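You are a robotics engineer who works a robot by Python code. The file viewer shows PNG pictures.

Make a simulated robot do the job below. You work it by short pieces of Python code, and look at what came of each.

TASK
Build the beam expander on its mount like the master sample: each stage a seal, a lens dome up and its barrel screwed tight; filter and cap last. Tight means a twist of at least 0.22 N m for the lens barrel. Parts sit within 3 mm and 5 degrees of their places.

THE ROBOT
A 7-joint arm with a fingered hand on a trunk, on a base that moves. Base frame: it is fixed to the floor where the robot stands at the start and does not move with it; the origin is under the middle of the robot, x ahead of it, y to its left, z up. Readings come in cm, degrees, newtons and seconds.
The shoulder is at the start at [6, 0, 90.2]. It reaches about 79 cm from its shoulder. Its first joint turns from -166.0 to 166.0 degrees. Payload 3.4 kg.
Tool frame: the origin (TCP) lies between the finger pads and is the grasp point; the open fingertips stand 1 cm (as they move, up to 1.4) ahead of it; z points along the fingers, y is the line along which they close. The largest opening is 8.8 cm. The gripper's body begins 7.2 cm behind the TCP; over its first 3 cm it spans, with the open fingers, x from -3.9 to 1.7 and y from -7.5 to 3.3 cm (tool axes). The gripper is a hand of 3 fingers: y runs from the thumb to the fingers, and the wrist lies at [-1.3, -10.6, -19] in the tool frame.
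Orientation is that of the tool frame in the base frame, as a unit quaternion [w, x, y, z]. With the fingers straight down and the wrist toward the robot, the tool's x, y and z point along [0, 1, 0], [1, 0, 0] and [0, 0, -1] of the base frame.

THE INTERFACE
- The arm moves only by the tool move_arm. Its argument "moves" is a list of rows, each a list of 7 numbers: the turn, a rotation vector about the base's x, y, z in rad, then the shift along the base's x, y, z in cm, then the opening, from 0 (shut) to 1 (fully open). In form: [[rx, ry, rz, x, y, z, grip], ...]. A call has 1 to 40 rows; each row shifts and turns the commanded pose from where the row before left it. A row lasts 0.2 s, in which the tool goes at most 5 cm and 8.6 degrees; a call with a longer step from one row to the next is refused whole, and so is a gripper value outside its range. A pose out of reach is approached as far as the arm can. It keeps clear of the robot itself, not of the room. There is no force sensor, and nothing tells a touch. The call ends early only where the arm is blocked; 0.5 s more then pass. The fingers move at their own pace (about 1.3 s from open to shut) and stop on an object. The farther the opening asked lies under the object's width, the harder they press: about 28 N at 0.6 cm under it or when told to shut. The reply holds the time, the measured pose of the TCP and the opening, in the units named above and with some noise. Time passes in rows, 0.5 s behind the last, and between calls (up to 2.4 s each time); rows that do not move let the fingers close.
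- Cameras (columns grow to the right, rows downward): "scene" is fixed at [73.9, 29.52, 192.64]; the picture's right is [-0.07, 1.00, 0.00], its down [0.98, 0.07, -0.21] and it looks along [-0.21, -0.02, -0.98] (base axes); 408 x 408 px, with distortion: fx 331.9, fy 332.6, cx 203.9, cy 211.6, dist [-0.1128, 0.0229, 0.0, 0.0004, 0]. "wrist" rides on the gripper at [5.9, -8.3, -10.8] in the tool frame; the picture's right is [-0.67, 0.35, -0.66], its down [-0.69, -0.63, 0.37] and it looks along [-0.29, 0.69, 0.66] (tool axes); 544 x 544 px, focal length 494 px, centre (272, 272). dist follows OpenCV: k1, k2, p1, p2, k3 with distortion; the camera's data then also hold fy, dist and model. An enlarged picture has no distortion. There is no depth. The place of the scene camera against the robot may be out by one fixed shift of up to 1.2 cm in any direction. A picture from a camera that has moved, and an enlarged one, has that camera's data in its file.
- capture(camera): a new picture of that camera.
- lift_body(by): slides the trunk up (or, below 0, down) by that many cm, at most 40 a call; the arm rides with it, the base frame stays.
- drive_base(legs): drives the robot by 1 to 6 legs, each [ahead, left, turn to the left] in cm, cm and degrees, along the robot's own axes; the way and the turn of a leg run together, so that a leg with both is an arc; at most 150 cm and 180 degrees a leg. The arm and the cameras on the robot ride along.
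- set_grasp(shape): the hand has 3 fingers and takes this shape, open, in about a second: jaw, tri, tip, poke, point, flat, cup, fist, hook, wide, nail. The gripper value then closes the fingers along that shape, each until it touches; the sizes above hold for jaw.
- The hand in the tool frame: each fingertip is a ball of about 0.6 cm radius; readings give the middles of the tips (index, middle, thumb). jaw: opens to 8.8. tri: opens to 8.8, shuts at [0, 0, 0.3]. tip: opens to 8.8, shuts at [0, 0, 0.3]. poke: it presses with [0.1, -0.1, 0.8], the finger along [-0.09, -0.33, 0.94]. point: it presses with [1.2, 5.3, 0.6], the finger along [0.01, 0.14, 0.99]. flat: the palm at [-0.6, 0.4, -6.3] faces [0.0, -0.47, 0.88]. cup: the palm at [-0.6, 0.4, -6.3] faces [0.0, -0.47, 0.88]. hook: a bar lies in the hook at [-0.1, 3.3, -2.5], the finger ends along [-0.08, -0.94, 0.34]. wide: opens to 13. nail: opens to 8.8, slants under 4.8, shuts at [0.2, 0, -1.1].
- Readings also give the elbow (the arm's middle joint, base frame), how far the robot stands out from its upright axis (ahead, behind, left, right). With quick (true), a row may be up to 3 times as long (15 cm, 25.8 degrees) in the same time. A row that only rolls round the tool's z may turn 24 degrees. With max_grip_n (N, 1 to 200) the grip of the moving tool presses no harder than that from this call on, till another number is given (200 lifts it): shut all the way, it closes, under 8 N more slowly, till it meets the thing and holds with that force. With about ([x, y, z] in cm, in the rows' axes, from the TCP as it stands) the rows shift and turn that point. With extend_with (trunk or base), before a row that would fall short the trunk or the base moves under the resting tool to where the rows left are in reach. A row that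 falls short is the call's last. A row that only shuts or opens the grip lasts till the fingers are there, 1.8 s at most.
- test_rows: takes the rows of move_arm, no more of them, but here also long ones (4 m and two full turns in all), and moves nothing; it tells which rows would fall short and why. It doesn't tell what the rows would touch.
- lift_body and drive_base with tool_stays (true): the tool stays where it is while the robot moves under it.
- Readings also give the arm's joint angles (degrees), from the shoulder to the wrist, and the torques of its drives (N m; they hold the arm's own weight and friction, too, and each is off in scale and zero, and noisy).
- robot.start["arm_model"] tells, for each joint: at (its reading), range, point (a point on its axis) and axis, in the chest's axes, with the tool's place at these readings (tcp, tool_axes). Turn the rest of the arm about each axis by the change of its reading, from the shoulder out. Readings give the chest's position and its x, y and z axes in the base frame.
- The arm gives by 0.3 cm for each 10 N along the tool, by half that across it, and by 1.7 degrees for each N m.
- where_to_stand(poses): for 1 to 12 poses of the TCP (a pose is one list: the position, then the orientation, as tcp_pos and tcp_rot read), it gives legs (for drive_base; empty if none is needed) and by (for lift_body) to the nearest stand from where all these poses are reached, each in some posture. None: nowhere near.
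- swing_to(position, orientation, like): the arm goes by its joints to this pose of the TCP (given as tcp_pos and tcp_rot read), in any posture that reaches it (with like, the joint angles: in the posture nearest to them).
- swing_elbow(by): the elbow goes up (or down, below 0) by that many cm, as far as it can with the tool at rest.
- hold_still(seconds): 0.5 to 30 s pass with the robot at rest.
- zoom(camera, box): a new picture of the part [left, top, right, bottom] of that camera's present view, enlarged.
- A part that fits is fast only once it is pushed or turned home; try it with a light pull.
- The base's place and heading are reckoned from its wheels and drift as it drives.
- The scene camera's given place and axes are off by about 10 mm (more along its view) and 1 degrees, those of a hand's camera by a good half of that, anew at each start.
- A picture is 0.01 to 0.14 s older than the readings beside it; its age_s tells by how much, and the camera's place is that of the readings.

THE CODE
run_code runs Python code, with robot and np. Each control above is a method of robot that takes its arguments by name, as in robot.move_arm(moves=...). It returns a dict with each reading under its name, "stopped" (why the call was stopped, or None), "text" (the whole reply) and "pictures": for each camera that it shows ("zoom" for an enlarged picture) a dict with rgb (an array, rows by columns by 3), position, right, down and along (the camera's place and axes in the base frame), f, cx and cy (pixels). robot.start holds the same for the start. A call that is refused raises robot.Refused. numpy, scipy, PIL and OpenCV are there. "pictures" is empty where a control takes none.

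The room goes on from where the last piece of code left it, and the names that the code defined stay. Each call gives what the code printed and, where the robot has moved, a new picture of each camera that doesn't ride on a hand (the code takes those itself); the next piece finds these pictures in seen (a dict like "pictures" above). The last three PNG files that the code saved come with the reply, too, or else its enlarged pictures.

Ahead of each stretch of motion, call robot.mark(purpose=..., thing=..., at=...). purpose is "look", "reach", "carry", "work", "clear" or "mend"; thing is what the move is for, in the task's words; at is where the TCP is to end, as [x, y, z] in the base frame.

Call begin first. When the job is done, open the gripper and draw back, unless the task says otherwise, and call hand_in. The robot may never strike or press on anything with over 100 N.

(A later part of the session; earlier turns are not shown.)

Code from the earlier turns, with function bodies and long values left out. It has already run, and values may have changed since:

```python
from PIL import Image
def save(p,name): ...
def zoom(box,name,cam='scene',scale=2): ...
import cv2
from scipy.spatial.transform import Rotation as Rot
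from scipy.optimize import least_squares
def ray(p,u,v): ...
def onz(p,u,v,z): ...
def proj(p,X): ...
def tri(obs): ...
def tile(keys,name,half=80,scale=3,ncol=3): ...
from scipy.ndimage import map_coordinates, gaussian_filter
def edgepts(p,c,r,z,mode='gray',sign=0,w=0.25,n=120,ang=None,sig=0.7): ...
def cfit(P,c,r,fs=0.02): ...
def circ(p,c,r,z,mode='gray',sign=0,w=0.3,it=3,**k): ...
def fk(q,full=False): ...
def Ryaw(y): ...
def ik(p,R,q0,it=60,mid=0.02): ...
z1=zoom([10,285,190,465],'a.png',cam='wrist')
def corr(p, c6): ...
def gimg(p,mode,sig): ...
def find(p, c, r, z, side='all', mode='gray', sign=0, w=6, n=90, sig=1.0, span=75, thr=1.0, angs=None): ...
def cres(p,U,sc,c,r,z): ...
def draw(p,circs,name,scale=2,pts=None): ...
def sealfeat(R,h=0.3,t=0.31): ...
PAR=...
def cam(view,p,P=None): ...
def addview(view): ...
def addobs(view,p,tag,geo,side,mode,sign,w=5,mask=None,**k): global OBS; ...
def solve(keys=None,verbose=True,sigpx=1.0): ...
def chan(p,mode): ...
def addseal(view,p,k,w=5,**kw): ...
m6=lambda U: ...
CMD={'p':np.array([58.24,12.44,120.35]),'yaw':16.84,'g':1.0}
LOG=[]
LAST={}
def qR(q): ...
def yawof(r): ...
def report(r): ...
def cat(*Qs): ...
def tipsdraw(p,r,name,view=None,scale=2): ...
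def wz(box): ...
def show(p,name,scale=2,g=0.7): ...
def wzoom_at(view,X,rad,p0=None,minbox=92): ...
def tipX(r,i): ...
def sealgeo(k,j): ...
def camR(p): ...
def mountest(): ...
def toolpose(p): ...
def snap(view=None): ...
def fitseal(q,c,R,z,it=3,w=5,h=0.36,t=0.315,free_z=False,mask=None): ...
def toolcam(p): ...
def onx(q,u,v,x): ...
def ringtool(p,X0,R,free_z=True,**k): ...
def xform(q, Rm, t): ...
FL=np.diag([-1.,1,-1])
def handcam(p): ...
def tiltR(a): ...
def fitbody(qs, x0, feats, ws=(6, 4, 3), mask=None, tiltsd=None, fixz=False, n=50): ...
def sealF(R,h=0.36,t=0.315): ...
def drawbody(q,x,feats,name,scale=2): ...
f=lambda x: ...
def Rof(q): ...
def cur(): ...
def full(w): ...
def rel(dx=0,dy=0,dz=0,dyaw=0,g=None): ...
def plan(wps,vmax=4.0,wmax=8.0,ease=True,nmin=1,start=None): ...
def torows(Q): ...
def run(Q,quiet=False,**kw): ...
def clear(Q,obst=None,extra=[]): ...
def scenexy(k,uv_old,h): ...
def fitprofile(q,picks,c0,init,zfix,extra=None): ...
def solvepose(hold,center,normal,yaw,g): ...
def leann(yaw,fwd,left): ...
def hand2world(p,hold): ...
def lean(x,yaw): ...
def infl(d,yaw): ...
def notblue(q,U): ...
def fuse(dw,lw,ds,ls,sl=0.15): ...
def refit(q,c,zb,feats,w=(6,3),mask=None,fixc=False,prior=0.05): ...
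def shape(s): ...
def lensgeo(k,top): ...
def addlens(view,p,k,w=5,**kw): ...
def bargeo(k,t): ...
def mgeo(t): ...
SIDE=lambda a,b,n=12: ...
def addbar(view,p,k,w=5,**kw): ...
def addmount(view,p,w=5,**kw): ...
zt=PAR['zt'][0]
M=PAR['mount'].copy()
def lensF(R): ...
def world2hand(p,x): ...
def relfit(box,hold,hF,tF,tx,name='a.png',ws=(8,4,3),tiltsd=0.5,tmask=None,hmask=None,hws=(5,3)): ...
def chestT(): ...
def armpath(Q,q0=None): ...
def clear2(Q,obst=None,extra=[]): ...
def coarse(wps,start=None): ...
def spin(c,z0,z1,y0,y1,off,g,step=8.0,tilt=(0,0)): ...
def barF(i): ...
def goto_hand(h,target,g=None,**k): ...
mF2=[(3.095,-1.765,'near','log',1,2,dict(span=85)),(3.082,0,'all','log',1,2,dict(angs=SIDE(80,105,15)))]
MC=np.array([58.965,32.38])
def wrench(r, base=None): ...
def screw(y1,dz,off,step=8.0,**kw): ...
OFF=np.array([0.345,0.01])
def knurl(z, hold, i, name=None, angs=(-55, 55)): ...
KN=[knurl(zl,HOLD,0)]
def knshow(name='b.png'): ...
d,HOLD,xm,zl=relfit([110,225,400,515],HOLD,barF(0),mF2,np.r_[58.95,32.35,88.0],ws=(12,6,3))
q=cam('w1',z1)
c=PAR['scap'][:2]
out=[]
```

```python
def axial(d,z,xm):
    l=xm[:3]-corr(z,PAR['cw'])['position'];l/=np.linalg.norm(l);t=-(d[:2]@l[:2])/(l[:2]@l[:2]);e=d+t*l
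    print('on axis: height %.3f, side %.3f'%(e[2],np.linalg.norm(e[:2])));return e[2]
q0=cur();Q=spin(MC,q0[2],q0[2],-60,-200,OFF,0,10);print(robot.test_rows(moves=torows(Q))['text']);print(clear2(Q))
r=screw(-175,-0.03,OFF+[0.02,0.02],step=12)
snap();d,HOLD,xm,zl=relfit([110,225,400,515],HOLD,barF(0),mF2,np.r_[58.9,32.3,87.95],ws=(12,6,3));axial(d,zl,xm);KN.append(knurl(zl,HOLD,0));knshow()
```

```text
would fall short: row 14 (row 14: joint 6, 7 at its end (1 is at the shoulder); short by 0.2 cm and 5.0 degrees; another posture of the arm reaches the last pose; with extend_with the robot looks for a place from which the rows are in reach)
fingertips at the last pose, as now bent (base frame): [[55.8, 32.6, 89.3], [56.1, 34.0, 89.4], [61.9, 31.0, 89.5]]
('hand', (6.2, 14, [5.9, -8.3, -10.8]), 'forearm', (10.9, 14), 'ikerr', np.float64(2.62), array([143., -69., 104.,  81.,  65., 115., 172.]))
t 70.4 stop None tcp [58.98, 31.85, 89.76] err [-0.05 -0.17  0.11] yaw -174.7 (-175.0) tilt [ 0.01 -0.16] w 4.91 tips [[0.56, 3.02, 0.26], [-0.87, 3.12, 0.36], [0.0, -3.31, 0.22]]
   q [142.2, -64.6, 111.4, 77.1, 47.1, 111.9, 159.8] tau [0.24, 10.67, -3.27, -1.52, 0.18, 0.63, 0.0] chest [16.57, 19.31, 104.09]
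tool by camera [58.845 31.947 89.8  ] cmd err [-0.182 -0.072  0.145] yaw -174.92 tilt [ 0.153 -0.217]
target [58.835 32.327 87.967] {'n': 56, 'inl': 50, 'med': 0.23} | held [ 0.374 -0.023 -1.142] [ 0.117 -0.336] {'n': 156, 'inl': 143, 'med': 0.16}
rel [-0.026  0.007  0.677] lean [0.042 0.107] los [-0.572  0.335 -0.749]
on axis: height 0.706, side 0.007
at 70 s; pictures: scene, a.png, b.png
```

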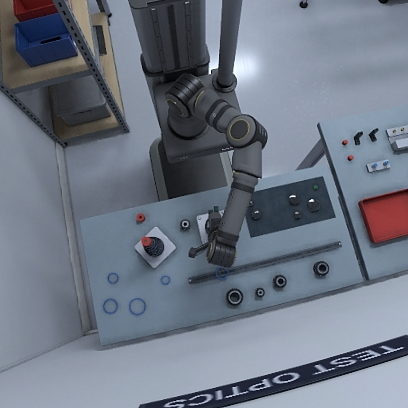

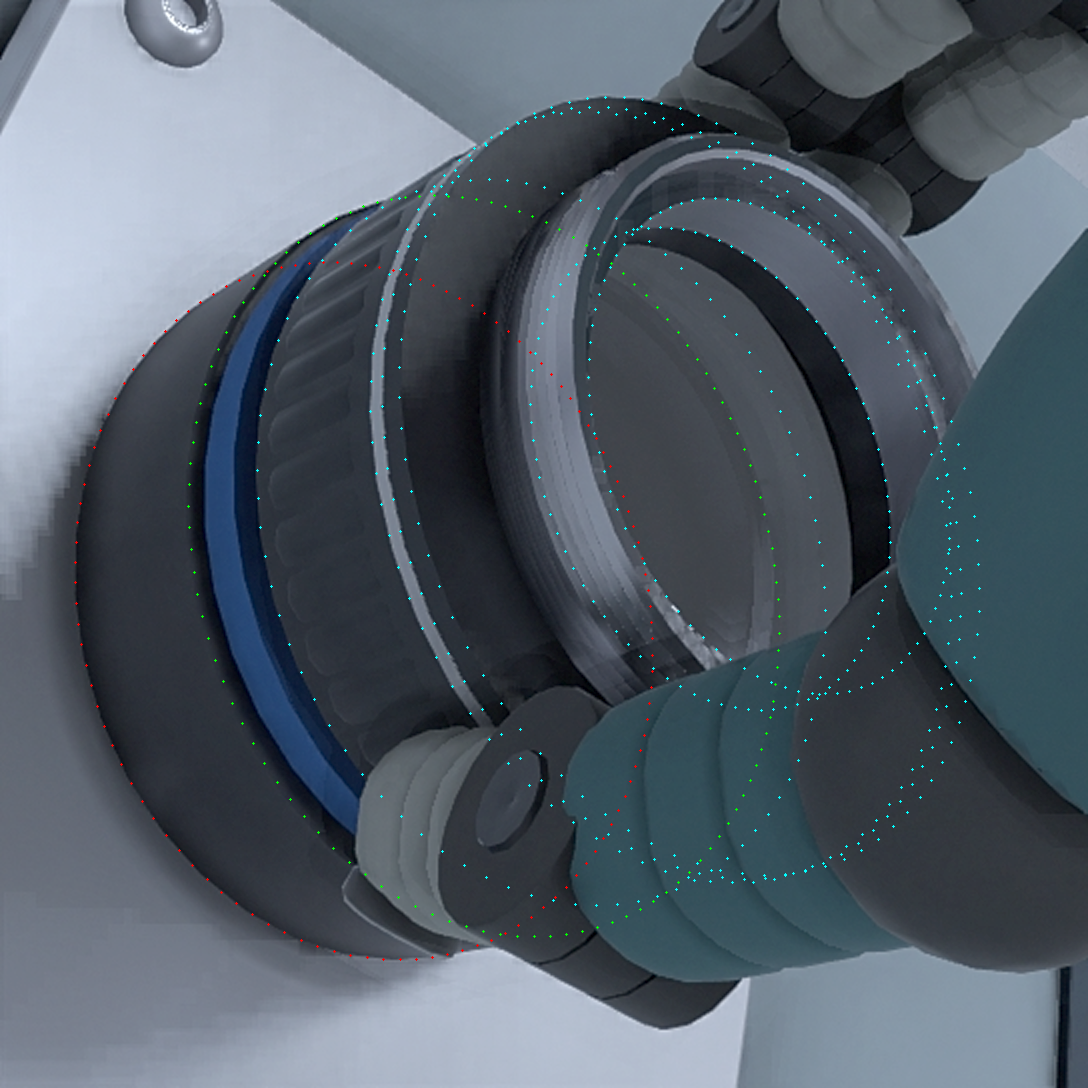

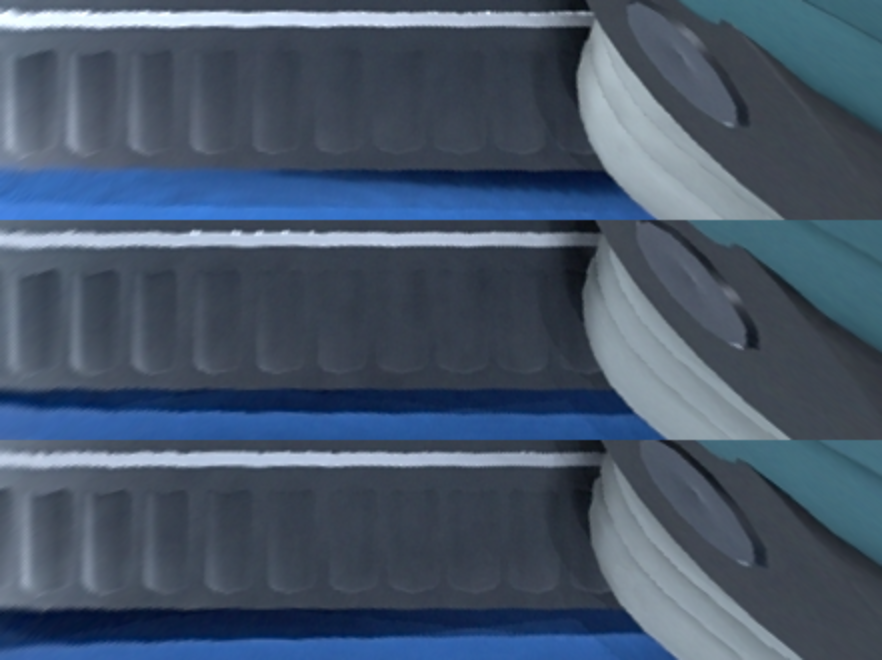

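```python
r=run(plan([rel(dz=0.45)],vmax=0.3))
snap();d,HOLD,xm,zl=relfit([110,225,400,515],HOLD,barF(0),mF2,np.r_[58.85,32.3,87.95],ws=(12,6,3),hws=(10,5,3));axial(d,zl,xm)
```

```text
t 71.1 stop None tcp [58.91, 31.84, 89.87] err [-0.12 -0.18 -0.23] yaw -174.6 (-175.0) tilt [ 0.09 -0.24] w 4.85 tips [[0.56, 3.02, 0.26], [-0.87, 3.12, 0.36], [0.0, -3.31, 0.22]]
   q [142.1, -64.4, 111.3, 77.1, 47.0, 112.0, 159.7] tau [-0.73, 13.8, -6.03, -3.19, -0.1, 1.3, 0.0] chest [16.76, 19.35, 104.03]
tool by camera [58.859 31.974 89.93 ] cmd err [-0.168 -0.045 -0.175] yaw -174.71 tilt [ 0.054 -0.149]
target [58.837 32.325 87.984] {'n': 56, 'inl': 49, 'med': 0.23} | held [ 0.35   0.004 -1.267] [ 0.231 -0.39 ] {'n': 161, 'inl': 154, 'med': 0.21}
rel [-0.045  0.015  0.667] lean [-0.167  0.238] los [-0.572  0.33  -0.751]
on axis: height 0.720, side 0.009
at 71 s; pictures: scene, a.png
```

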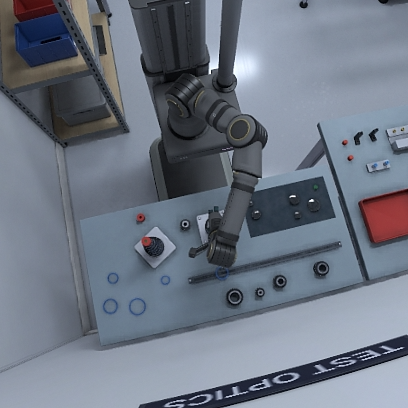

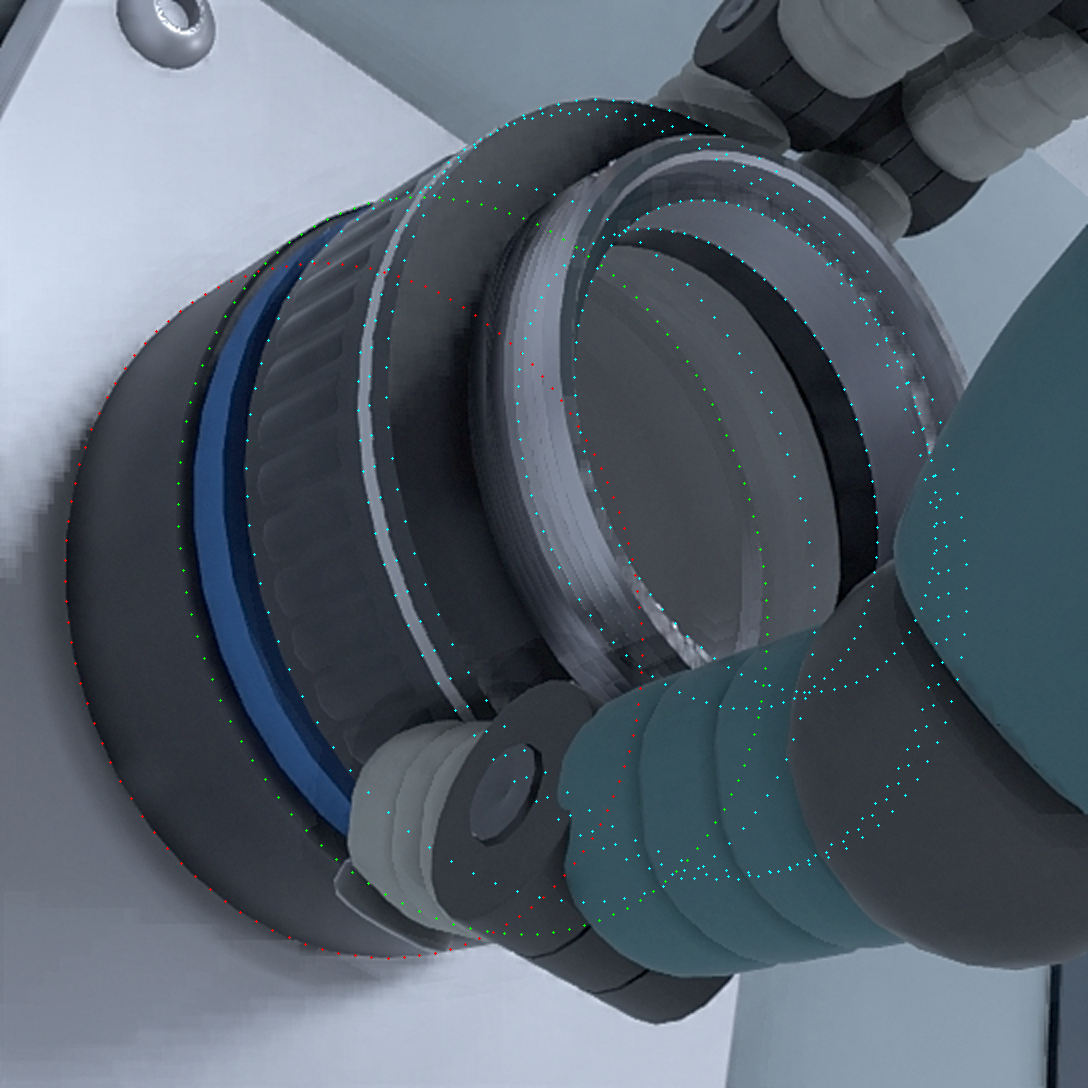

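```python
def rewind(y1,z,off,gopen,force,step=20):
    q0=cur();qo=q0.copy();qo[4]=gopen
    S=spin(MC,q0[2],z,q0[3],y1,off,gopen,step);S[0]=qo
    qc=S[-1].copy();qc[4]=0
    return run(cat(np.array([q0,qo]),S,np.array([S[-1],S[-1],qc])),max_grip_n=force)
def check(i,tF,tx,name='a.png',box=[110,225,400,515]):
    global HOLD,zl,xm
    snap();d,HOLD,xm,zl=relfit(box,HOLD,barF(i),tF,tx,ws=(12,6,3),hws=(10,5,3),name=name);h=axial(d,zl,xm);KN.append(knurl(zl,HOLD,i));return h
OFF=np.array([0.3,0.0])
r=rewind(150,89.78,OFF,0.82,11)
check(0,mF2,np.r_[58.85,32.3,87.95],None)
r=screw(0,-0.04,OFF,step=15)
check(0,mF2,np.r_[59.0,32.3,87.95]);knshow()
```

```text
t 79.3 stop None tcp [58.88, 32.22, 90.0] err [0.06 0.1  0.22] yaw 150.3 (150.0) tilt [0. 0.] w 5.26 tips [[0.46, 3.07, 0.28], [-0.85, 3.22, 0.37], [0.01, -3.42, 0.32]]
   q [153.2, -50.3, 127.7, 84.5, 50.2, 102.1, -167.2] tau [0.15, 11.34, -3.82, -2.59, -0.2, 0.84, -0.02] chest [16.66, 19.41, 104.03]
tool by camera [58.822 32.226 89.776] cmd err [ 0.007  0.106 -0.004] yaw 150.34 tilt [-0.03  -0.025]
target [58.965 32.426 87.927] {'n': 55, 'inl': 51, 'med': 0.24} | held [ 0.238 -0.025 -1.174] [ 0.106 -0.132] {'n': 165, 'inl': 156, 'med': 0.22}
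rel [-0.018  0.029  0.658] lean [-0.096  0.097] los [-0.284  0.598 -0.75 ]
on axis: height 0.697, side 0.004
t 81.9 stop None tcp [58.94, 32.62, 89.85] err [-0.03 -0.06  0.11] yaw 0.0 (0.0) tilt [ 0.08 -0.24] w 5.29 tips [[0.56, 3.22, 0.22], [-1.05, 3.28, 0.29], [0.01, -3.28, 0.28]]
   q [93.7, -42.3, 90.0, 135.7, 82.6, 26.0, -45.1] tau [-0.77, 4.97, -3.62, -3.77, 0.27, 0.18, 0.12] chest [16.61, 19.39, 104.08]
tool by camera [58.895 32.556 89.807] cmd err [-0.07  -0.124  0.067] yaw 0.06 tilt [ 0.134 -0.176]
target [59.003 32.267 87.963] {'n': 54, 'inl': 52, 'med': 0.19} | held [ 0.271  0.101 -1.189] [0.045 0.077] {'n': 169, 'inl': 158, 'med': 0.24}
rel [ 0.025 -0.011  0.638] lean [-0.155  0.099] los [ 0.55  -0.381 -0.743]
on axis: height 0.668, side 0.005
at 82 s; pictures: scene, a.png, b.png
```

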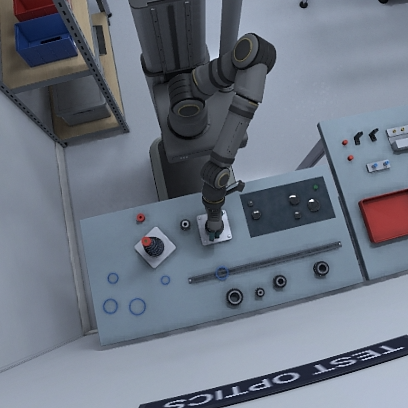

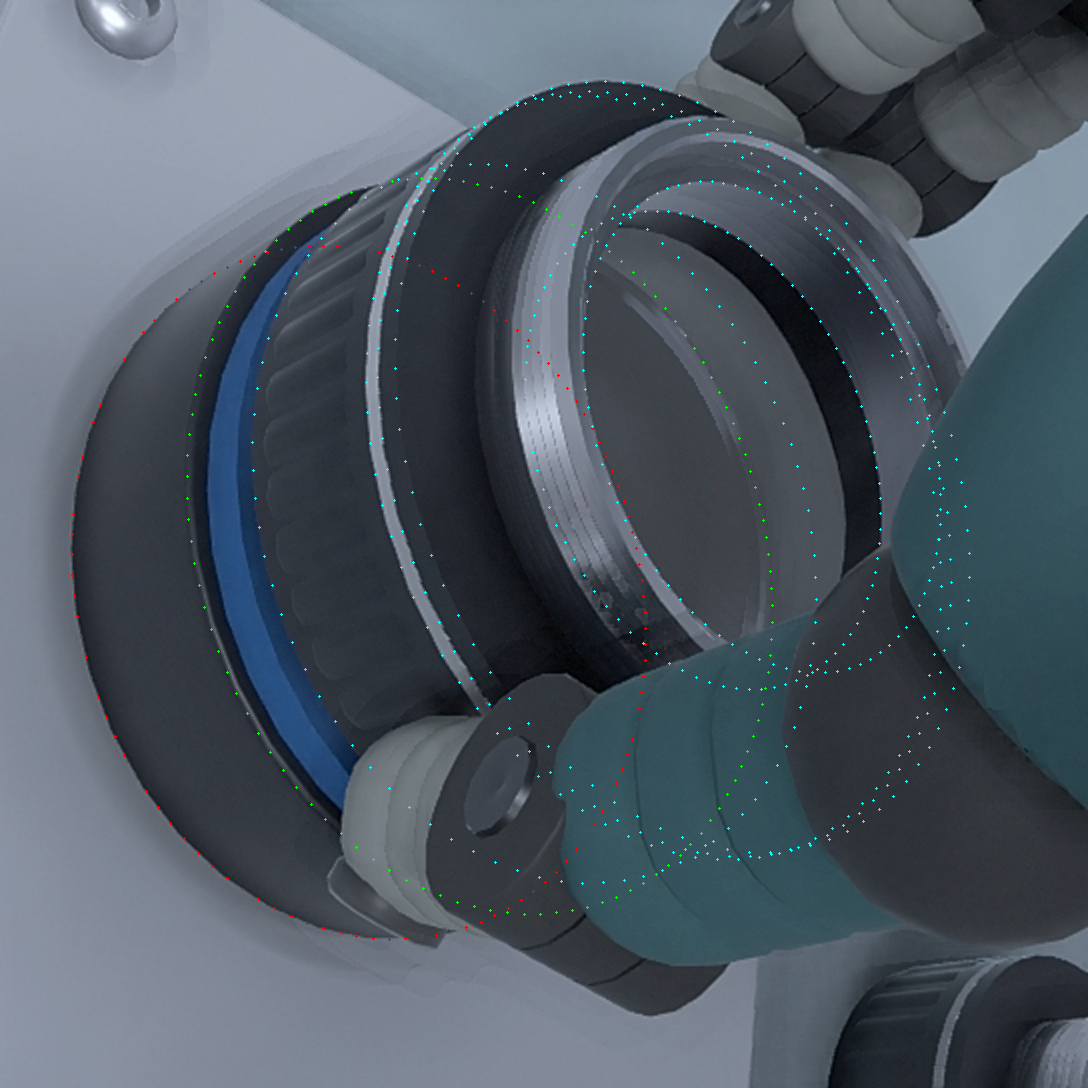

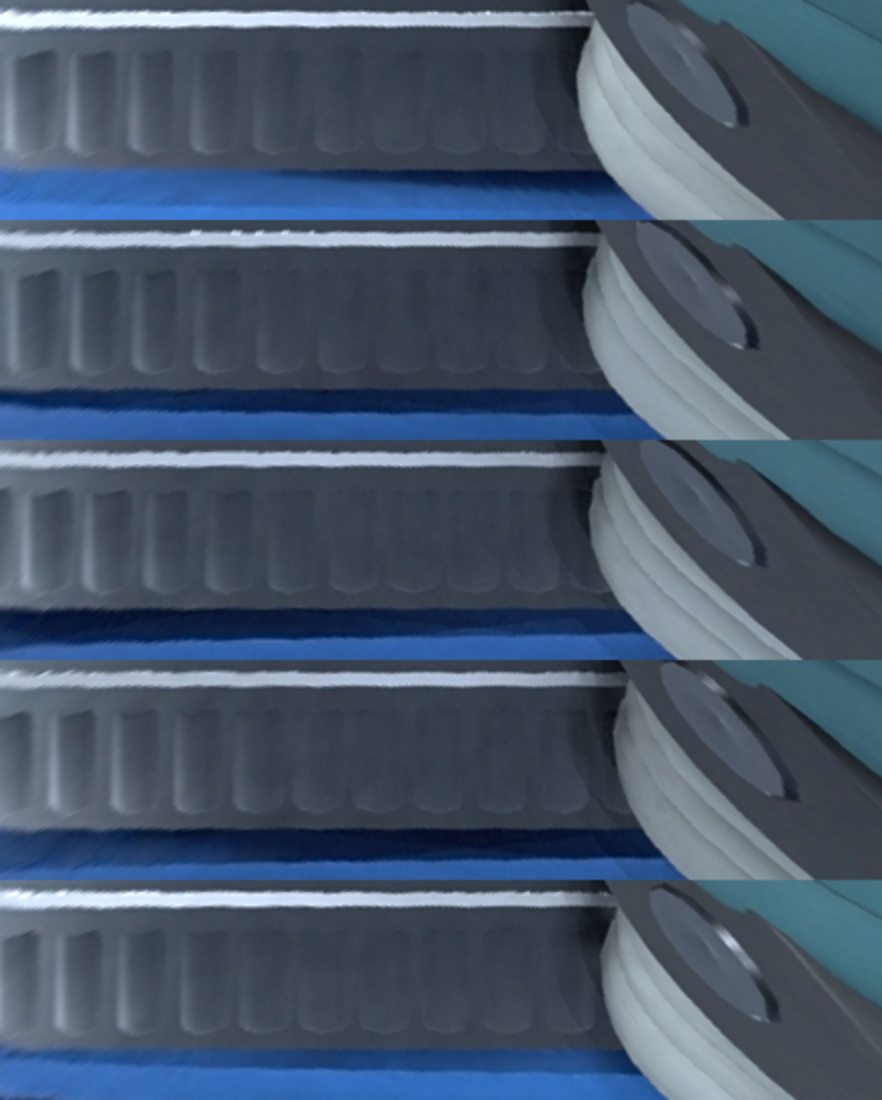

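```python
OFF=np.array([0.27,0.03])
r=screw(-180,-0.05,OFF,step=15)
check(0,mF2,np.r_[58.85,32.3,87.95],None);knshow()
```

```text
t 84.9 stop None tcp [58.96, 32.04, 89.81] err [-0.04 -0.07  0.12] yaw -180.0 (-180.0) tilt [-0.08  0.08] w 5.1 tips [[0.63, 3.17, 0.3], [-1.03, 3.32, 0.27], [0.08, -3.33, 0.19]]
   q [142.4, -66.1, 109.1, 77.4, 51.6, 113.9, 162.8] tau [-0.86, 12.72, -4.41, -2.63, 0.59, 1.14, -0.07] chest [16.66, 19.36, 103.98]
tool by camera [58.787 32.064 89.79 ] cmd err [-0.208 -0.046  0.1  ] yaw -179.96 tilt [-0.058  0.109]
target [58.789 32.331 87.934] {'n': 55, 'inl': 50, 'med': 0.22} | held [ 0.235 -0.046 -1.218] [-0.086  0.052] {'n': 156, 'inl': 144, 'med': 0.22}
rel [ 0.009 -0.003  0.619] lean [0.052 0.058] los [-0.544  0.381 -0.748]
on axis: height 0.609, side 0.002
at 85 s; pictures: scene, b.png
```

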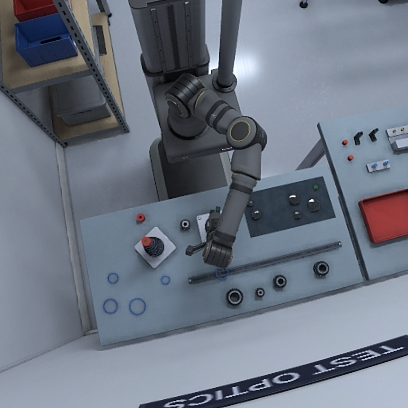

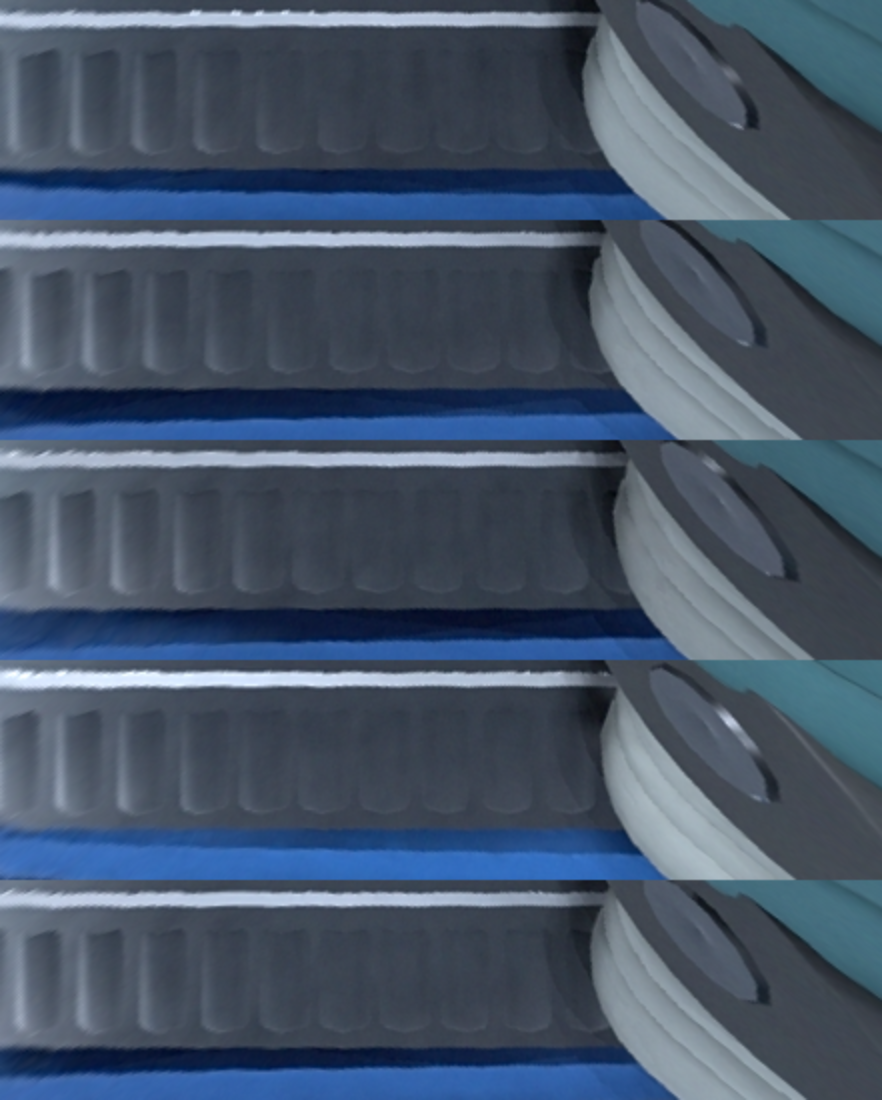

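```python
OFF=np.array([0.25,0.0])
r=rewind(150,89.69,OFF,0.82,12)
check(0,mF2,np.r_[58.9,32.35,87.95],None)
r=screw(-15,-0.05,OFF+[0,0.04],step=15)
check(0,mF2,np.r_[59.0,32.3,87.95],None)
r=screw(-180,-0.05,OFF,step=15)
check(0,mF2,np.r_[58.85,32.3,87.95]);knshow()
```

```text
t 90.2 stop None tcp [58.87, 32.6, 89.77] err [0.03 0.44 0.08] yaw 15.8 (150.0) tilt [-0.14 -0.18] w 7.31 tips [[0.51, 4.17, 0.36], [-0.95, 4.25, 0.32], [0.01, -4.28, 0.34]]
   q [149.1, -3.4, 147.8, 135.9, 18.0, 4.6, -17.2] tau [0.49, 5.28, -0.29, -4.12, 0.02, -0.32, -0.03] chest [16.54, 19.25, 104.07]
tool by camera [58.898 32.74  89.787] cmd err [0.058 0.577 0.097] yaw 15.77 tilt [-0.145 -0.207]
target [59.06  32.376 87.941] {'n': 46, 'inl': 44, 'med': 0.23} | held [ 0.37   0.027 -1.223] [0.21  0.285] {'n': 179, 'inl': 169, 'med': 0.24}
rel [ 0.001 -0.002  0.606] lean [-0.097  0.078] los [ 0.627 -0.226 -0.745]
on axis: height 0.608, side 0.001
t 93.3 stop None tcp [59.02, 32.68, 89.78] err [0.03 0.05 0.14] yaw -149.4 (-15.0) tilt [ 0.06 -0.82] w 5.21 tips [[0.78, 3.64, 0.26], [-0.91, 3.45, 0.38], [0.18, -2.97, 0.31]]
   q [134.7, -67.2, 108.1, 77.0, 39.0, 107.6, 139.7] tau [-3.93, 12.4, -2.38, -3.78, 1.79, 1.9, -0.3] chest [16.77, 19.23, 104.07]
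tool by camera [59.036 32.667 89.733] cmd err [0.045 0.035 0.093] yaw -149.52 tilt [-0.061 -0.726]
target [58.805 32.248 87.918] {'n': 55, 'inl': 50, 'med': 0.23} | held [ 0.197 -0.089 -0.971] [0.164 0.093] {'n': 45, 'inl': 26, 'med': 0.57}
rel [0.166 0.622 0.821] lean [-0.092  0.879] los [-0.667  0.003 -0.745]
on axis: height 0.639, side 0.622
t 94.4 stop None tcp [59.09, 32.81, 89.7] err [0.12 0.68 0.11] yaw -190.7 (-180.0) tilt [ 0.07 -0.09] w 5.12 tips [[0.65, 3.32, 0.36], [-0.78, 3.26, 0.33], [-0.12, -3.07, 0.16]]
   q [143.5, -66.7, 108.6, 77.7, 58.0, 114.9, 172.5] tau [-2.08, 11.61, -2.95, -2.02, 1.15, 1.13, -0.11] chest [16.73, 19.4, 104.11]
tool by camera [58.97  32.92  89.726] cmd err [0.005 0.79  0.136] yaw 169.25 tilt [ 0.08  -0.115]
target [58.76  32.42  88.004] {'n': 48, 'inl': 45, 'med': 0.23} | held [ 0.183 -0.16  -0.915] [0.071 0.077] {'n': 56, 'inl': 24, 'med': 0.76}
rel [0.368 0.679 0.788] lean [ 0.02  -0.178] los [-0.488  0.434 -0.757]
on axis: height 0.992, side 0.752
at 94 s; pictures: scene, a.png, b.png
```

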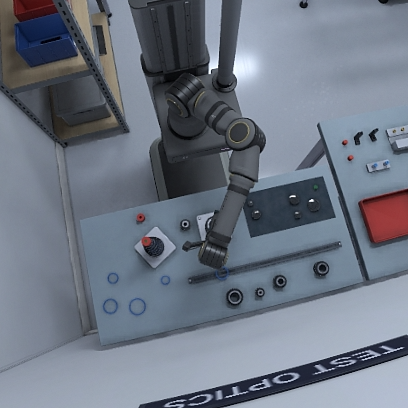

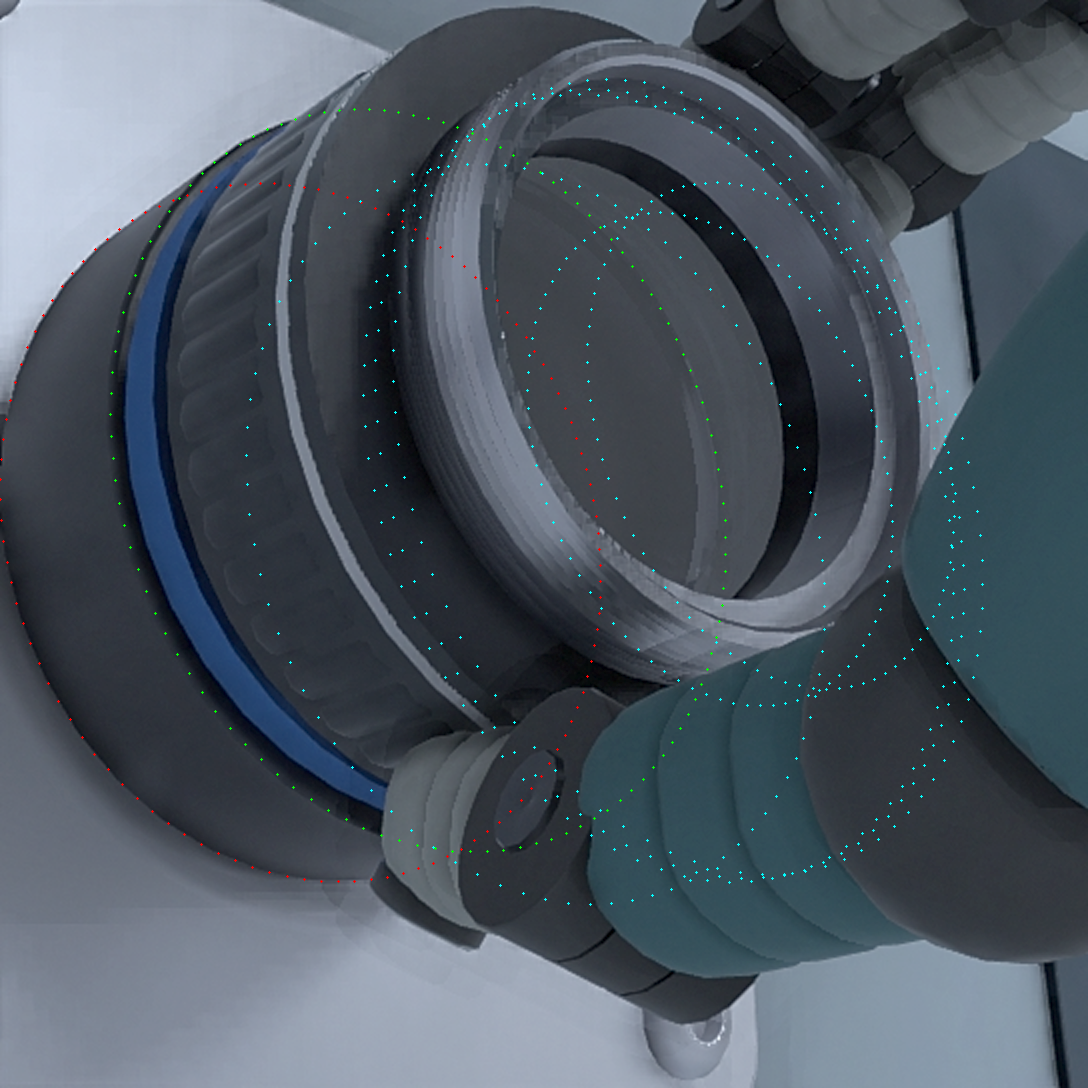

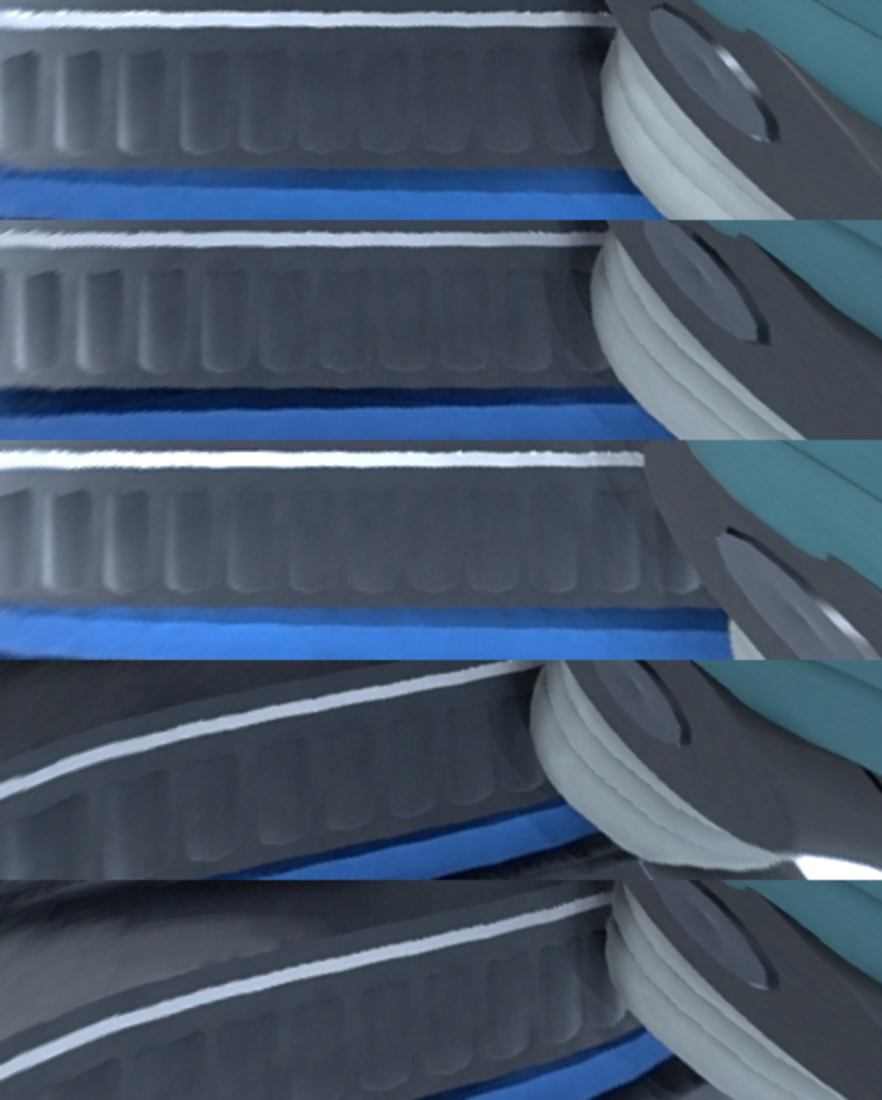

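```python
for c,r in LOG[-3:]: print([l for l in r['text'].split('\n') if l.split(':')[0] not in ('tcp_rot','shape','fingertips','joint torques','stands out','chest position','chest axes','robot x, y, heading')],[k for k in r if k not in robot.start]);print()
def resync():
    p=robot.capture(camera='wrist')['pictures']['wrist'];t,R=toolpose(p)
    CMD['p']=(t+np.array(LAST['tcp_pos']))/2;y,tl=yawof(LAST);CMD['yaw']=y;print('resync',CMD)
_run=run
class Short(Exception): pass
def run(Q,quiet=False,test=True,**kw):
    if test:
        t=robot.test_rows(moves=torows(Q)[:40])['text']
        if not t.startswith('every row'): raise Short('test: '+t)
    rows=len(Q)-1
    for i in range(0,rows,40):
        r=_run(Q[i:i+41],quiet=True,**kw)
        R=qR(r['tcp_rot']);ea=np.degrees(np.linalg.norm(Rot.from_matrix(R@Rof(cur()).T).as_rotvec()));ep=np.linalg.norm(np.array(r['tcp_pos'])-CMD['p'])
        if r['stopped'] or 'short' in r['text'] or ea>3 or ep>1.0:
            report(r);raise Short(r['text'])
    if not quiet: report(r)
    return r
CMD['yaw']=-190.7;CMD['p']=np.array([59.09,32.86,89.6])
W=robot.capture(camera='wrist')['pictures']['wrist'];zl=wz([90,200,400,510]);qw=corr(zl,PAR['cw'])
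xm,i1=fitbody(qw,np.r_[58.76,32.42,88.0,0,0],mF2,ws=(6,3),tiltsd=0.1)
xb,i2=fitbody(qw,xm+[0,0,0.56,0,0],barF(0),ws=(6,3),tiltsd=0.5);print(xb[:3]-xm[:3],np.degrees(xb[3:]),i1,i2);axial(xb[:3]-xm[:3],zl,xm);print(world2hand(zl,xb))
```

```text
['time: 90.2', 'tcp_pos: [58.87, 32.6, 89.77]', 'gripper_width: 7.31', 'joint angles: [149.1, -3.4, 147.8, 135.9, 18.0, 4.6, -17.2]', 'elbow: [26.66, 23.26, 129.92]', 'out of reach, approached as far as the arm can: row 12 (row 12: joint 3 at its end (1 is at the shoulder); short by 0.1 cm and 18.0 degrees)', "joints allow a turn about the tool's z of: [0.0, 0.0]", 'trunk travel left (down, up): [-51.5, 7.5]'] ['out of reach, approached as far as the arm can', "joints allow a turn about the tool's z of"]

['time: 93.3', 'tcp_pos: [59.02, 32.68, 89.78]', 'gripper_width: 5.21', 'joint angles: [134.7, -67.2, 108.1, 77.0, 39.0, 107.6, 139.7]', 'elbow: [36.63, 41.06, 113.1]', "joints allow a turn about the tool's z of: [40.0, -150.0]", 'trunk travel left (down, up): [-51.5, 7.5]'] ["joints allow a turn about the tool's z of"]

['time: 94.4', 'tcp_pos: [59.09, 32.81, 89.7]', 'gripper_width: 5.12', 'joint angles: [143.5, -66.7, 108.6, 77.7, 58.0, 114.9, 172.5]', 'elbow: [39.56, 38.53, 113.64]', 'out of reach, approached as far as the arm can: row 3 (row 3: joint 6, 7 at its end (1 is at the shoulder); short by 0.1 cm and 3.0 degrees)', "joints allow a turn about the tool's z of: [0.0, -200.0]", 'trunk travel left (down, up): [-51.5, 7.5]'] ['out of reach, approached as far as the arm can', "joints allow a turn about the tool's z of"]

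[-0.033  0.016  0.531] [0.201 0.159] {'n': 56, 'inl': 51, 'med': 0.23} {'n': 203, 'inl': 200, 'med': 0.23}
on axis: height 0.572, side 0.010
[-0.541  0.112 -1.176  0.006 -0.005]
at 94 s; pictures: 256_zoom.png
```

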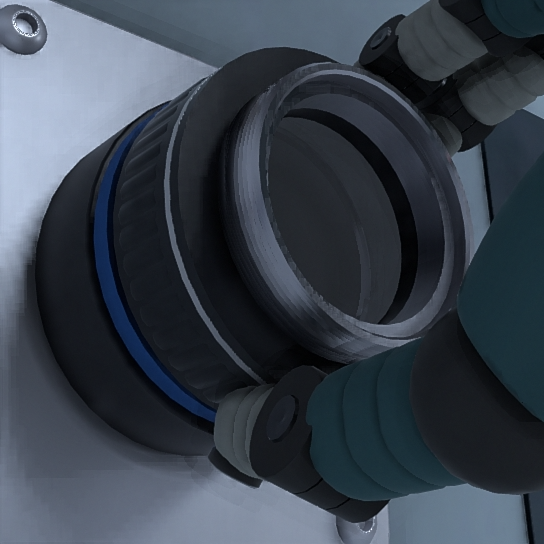

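```python
OFF=np.array([0.27,0.0])
def rewindQ(y1,z,off,gopen,step=20,q0=None,lift=0):
    q0=cur() if q0 is None else q0;qo=q0.copy();qo[4]=gopen
    S=spin(MC,q0[2],z,q0[3],y1,off,gopen,step);n=len(S)
    S[:,:2]+=np.outer(np.clip(1-np.arange(n)/2,0,1),q0[:2]-S[0,:2])
    S[:,2]+=lift*np.sin(np.linspace(0,np.pi,n))**2
    qc=S[-1].copy();qc[4]=0
    return cat(np.array([q0,qo]),S,np.array([S[-1],qc]))
for step in (10,15,20,23.5):
  for lift in (0,3):
    Q=rewindQ(150,89.65,OFF,0.85,step,lift=lift)
    print(step,lift,len(Q),robot.test_rows(moves=torows(Q)[:40])['text'].split('\n')[0])
for a,q in zip(armpath(rewindQ(150,89.65,OFF,0.85,20)),rewindQ(150,89.65,OFF,0.85,20)): print(round(q[3]),a[0].round(0),round(a[1],2))
```

```text
10 0 38 every row is in reach
10 3 38 every row is in reach
15 0 26 every row is in reach
15 3 26 every row is in reach
20 0 21 every row is in reach
20 3 21 every row is in reach
23.5 0 18 would fall short: row 11 (row 11: joint 3 at its end (1 is at the shoulder); short by 0.1 cm and 21.0 degrees; another posture of the arm reaches the last pose; with extend_with the robot looks for a place from which the rows are in reach)
23.5 3 18 every row is in reach
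-191 [143. -66. 109.  78.  58. 115. 172.] 0.08
-191 [143. -66. 109.  78.  58. 114. 172.] 0.09
-172 [141. -66. 110.  77.  48. 112. 157.] 0.0
-153 [136. -66. 110.  78.  39. 107. 142.] 0.0
-134 [130. -64. 109.  83.  32.  99. 127.] 0.0
-115 [123. -62. 108.  89.  26.  88. 114.] 0.0
-96 [115. -59. 107.  98.  21.  75. 101.] 0.0
-77 [107. -55. 105. 107.  18.  61.  89.] 0.0
-58 [101. -49. 103. 116.  14.  46.  76.] 0.0
-39 [ 96. -41. 101. 125.  10.  31.  62.] 0.0
-20 [ 95. -29. 100. 132.   4.  17.  47.] 0.0
-1 [100. -15. 102. 136.  -5.   7.  30.] 0.0
18 [137.  -4. 134. 136.  50.   6. -50.] 0.0
36 [133.  -9. 123. 134.  76.  25. -94.] 0.0
55 [ 131.  -22.  113.  128.   79.   49. -111.] 0.0
74 [ 136.  -34.  112.  120.   79.   69. -123.] 0.0
93 [ 141.  -42.  114.  111.   75.   83. -135.] 0.0
112 [ 146.  -48.  116.  101.   70.   94. -146.] 0.0
131 [ 149.  -51.  119.   93.   63.  100. -158.] 0.0
150 [ 150.  -53.  122.   85.   54.  104. -169.] 0.0
150 [ 151.  -53.  123.   85.   54.  104. -169.] 0.0
at 94 s; pictures: scene
```

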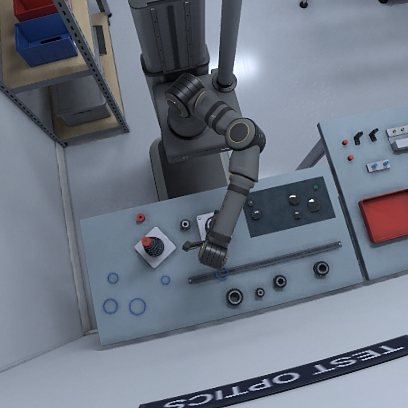

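```python
robot.mark(purpose='work',thing='largest barrel',at=[float(M[0]),float(M[1]),89.5])
r=run(rewindQ(150,89.65,OFF,0.85,14),max_grip_n=12)
HOLD=np.array([0.25,0,-1.2,0,0])
check(0,mF2,np.r_[58.9,32.35,87.95],None)
r=screw(-15,-0.05,OFF+[0,0.04],step=15)
check(0,mF2,np.r_[59.0,32.3,87.95],None);knshow()
```

```text
Traceback (most recent call last):
  File "code72", line 3, in <module>
    r=run(rewindQ(150,89.65,OFF,0.85,14),max_grip_n=12)
  File "code70", line 11, in run
    if not t.startswith('every row'): raise Short('test: '+t)
                                      ^^^^^^^^^^^^^^^^^^^^^^^
Short: test: would fall short: row 17 (row 17: joint 3 at its end (1 is at the shoulder); short by 0.1 cm and 13.0 degrees; another posture of the arm reaches the last pose; with extend_with the robot looks for a place from which the rows are in reach)
fingertips at the last pose, as now bent (base frame): [[55.7, 33.3, 89.4], [56.5, 34.5, 89.5], [61.7, 30.8, 89.6]]
at 94 s; pictures: scene
```

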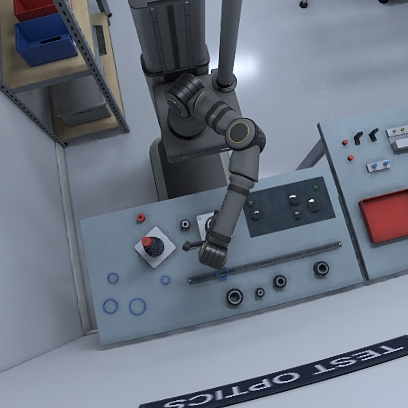

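```python
def ok(Q): return robot.test_rows(moves=torows(Q)[:40])['text'].startswith('every row')
print([(s,l,ok(rewindQ(150,89.65,OFF,0.85,s,lift=l))) for s in (14,16,18,20,22) for l in (1.5,2.5)])
r=run(rewindQ(150,89.65,OFF,0.85,18,lift=2.5),max_grip_n=12)
HOLD=np.array([0.25,0,-1.2,0,0])
check(0,mF2,np.r_[58.9,32.35,87.95],None)
r=screw(-15,-0.05,OFF+[0,0.04],step=15)
check(0,mF2,np.r_[59.0,32.3,87.95],None);knshow()
```

```text
[(14, 1.5, True), (14, 2.5, True), (16, 1.5, True), (16, 2.5, True), (18, 1.5, True), (18, 2.5, True), (20, 1.5, True), (20, 2.5, True), (22, 1.5, True), (22, 2.5, True)]
Traceback (most recent call last):
  File "code73", line 4, in <module>
    r=run(rewindQ(150,89.65,OFF,0.85,18,lift=2.5),max_grip_n=12)
  File "code70", line 14, in run
    r=_run(Q[i:i+41],quiet=True,**kw)
  File "code33", line 28, in run
    r=robot.move_arm(moves=rows[i:i+40],**kw)
Refused: row 2 steps farther than a row can; nothing moved
at 94 s; pictures: scene
```

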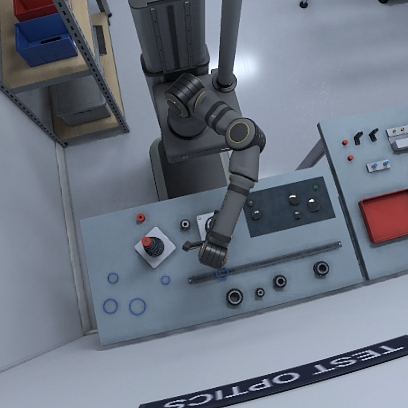

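```python
def rewindQ(y1,z,off,gopen,step=20,q0=None,lift=1.5):
    q0=cur() if q0 is None else q0;qo=q0.copy();qo[4]=gopen;y0=q0[3]
    at=lambda y,zz:spin(MC,zz,zz,y,y,off,gopen)[0]
    S=np.array([qo,at(y0+7,z+lift*0.45),at(y0+15,z+lift)])
    S=cat(S,spin(MC,z+lift,z+lift,y0+15,y1-12,off,gopen,step),np.array([at(y1-12,z+lift),at(y1-4,z+lift*0.4),at(y1,z)]))
    qc=S[-1].copy();qc[4]=0
    return cat(np.array([q0,qo]),S,np.array([S[-1],S[-1],qc]))
print([(s,ok(rewindQ(150,89.65,OFF,0.85,s))) for s in (14,16,18,20,22)])
r=run(rewindQ(150,89.65,OFF,0.85,18),max_grip_n=12)
HOLD=np.array([0.25,0,-1.2,0,0])
check(0,mF2,np.r_[58.9,32.35,87.95],None)
r=screw(-15,-0.05,OFF+[0,0.04],step=15)
check(0,mF2,np.r_[59.0,32.3,87.95],None);knshow()
```

```text
[(14, True), (16, True), (18, True), (20, True), (22, True)]
t 102.9 stop None tcp [58.85, 32.29, 89.91] err [0.02 0.14 0.26] yaw 149.9 (150.0) tilt [ 0.16 -0.04] w 5.3 tips [[0.39, 3.04, 0.32], [-0.94, 3.07, 0.33], [-0.03, -3.45, 0.34]]
   q [152.6, -50.9, 126.9, 84.4, 51.2, 102.2, -167.0] tau [0.09, 11.14, -3.84, -2.6, -0.09, 0.4, -0.07] chest [16.63, 19.28, 104.11]
tool by camera [58.86  32.366 89.915] cmd err [0.03  0.22  0.265] yaw 149.83 tilt [ 0.111 -0.041]
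target [58.914 32.391 88.065] {'n': 50, 'inl': 47, 'med': 0.24} | held [ 0.189 -0.007 -1.247] [0.013 0.109] {'n': 73, 'inl': 39, 'med': 0.66}
rel [0.028 0.177 0.585] lean [ 0.127 -0.085] los [-0.284  0.592 -0.754]
on axis: height 0.754, side 0.102
t 105.7 stop None tcp [59.14, 32.35, 89.86] err [ 0.14 -0.3   0.26] yaw -15.7 (-15.0) tilt [0.27 0.21] w 5.14 tips [[0.39, 3.04, 0.32], [-1.03, 3.06, 0.37], [-0.1, -3.28, 0.24]]
   q [92.0, -57.6, 88.6, 132.8, 73.3, 33.1, -13.9] tau [-1.79, 6.27, -4.48, -3.99, 0.54, 0.31, 0.16] chest [16.62, 19.3, 104.14]
tool by camera [58.953 32.382 89.806] cmd err [-0.043 -0.269  0.206] yaw -15.63 tilt [0.193 0.126]
target [58.92  32.221 87.992] {'n': 50, 'inl': 48, 'med': 0.22} | held [ 0.138 -0.031 -1.269] [-0.173 -0.167] {'n': 194, 'inl': 172, 'med': 0.22}
rel [-0.003  0.005  0.524] lean [ 0.046 -0.001] los [ 0.427 -0.507 -0.749]
on axis: height 0.517, side 0.001
at 106 s; pictures: scene, b.png
```

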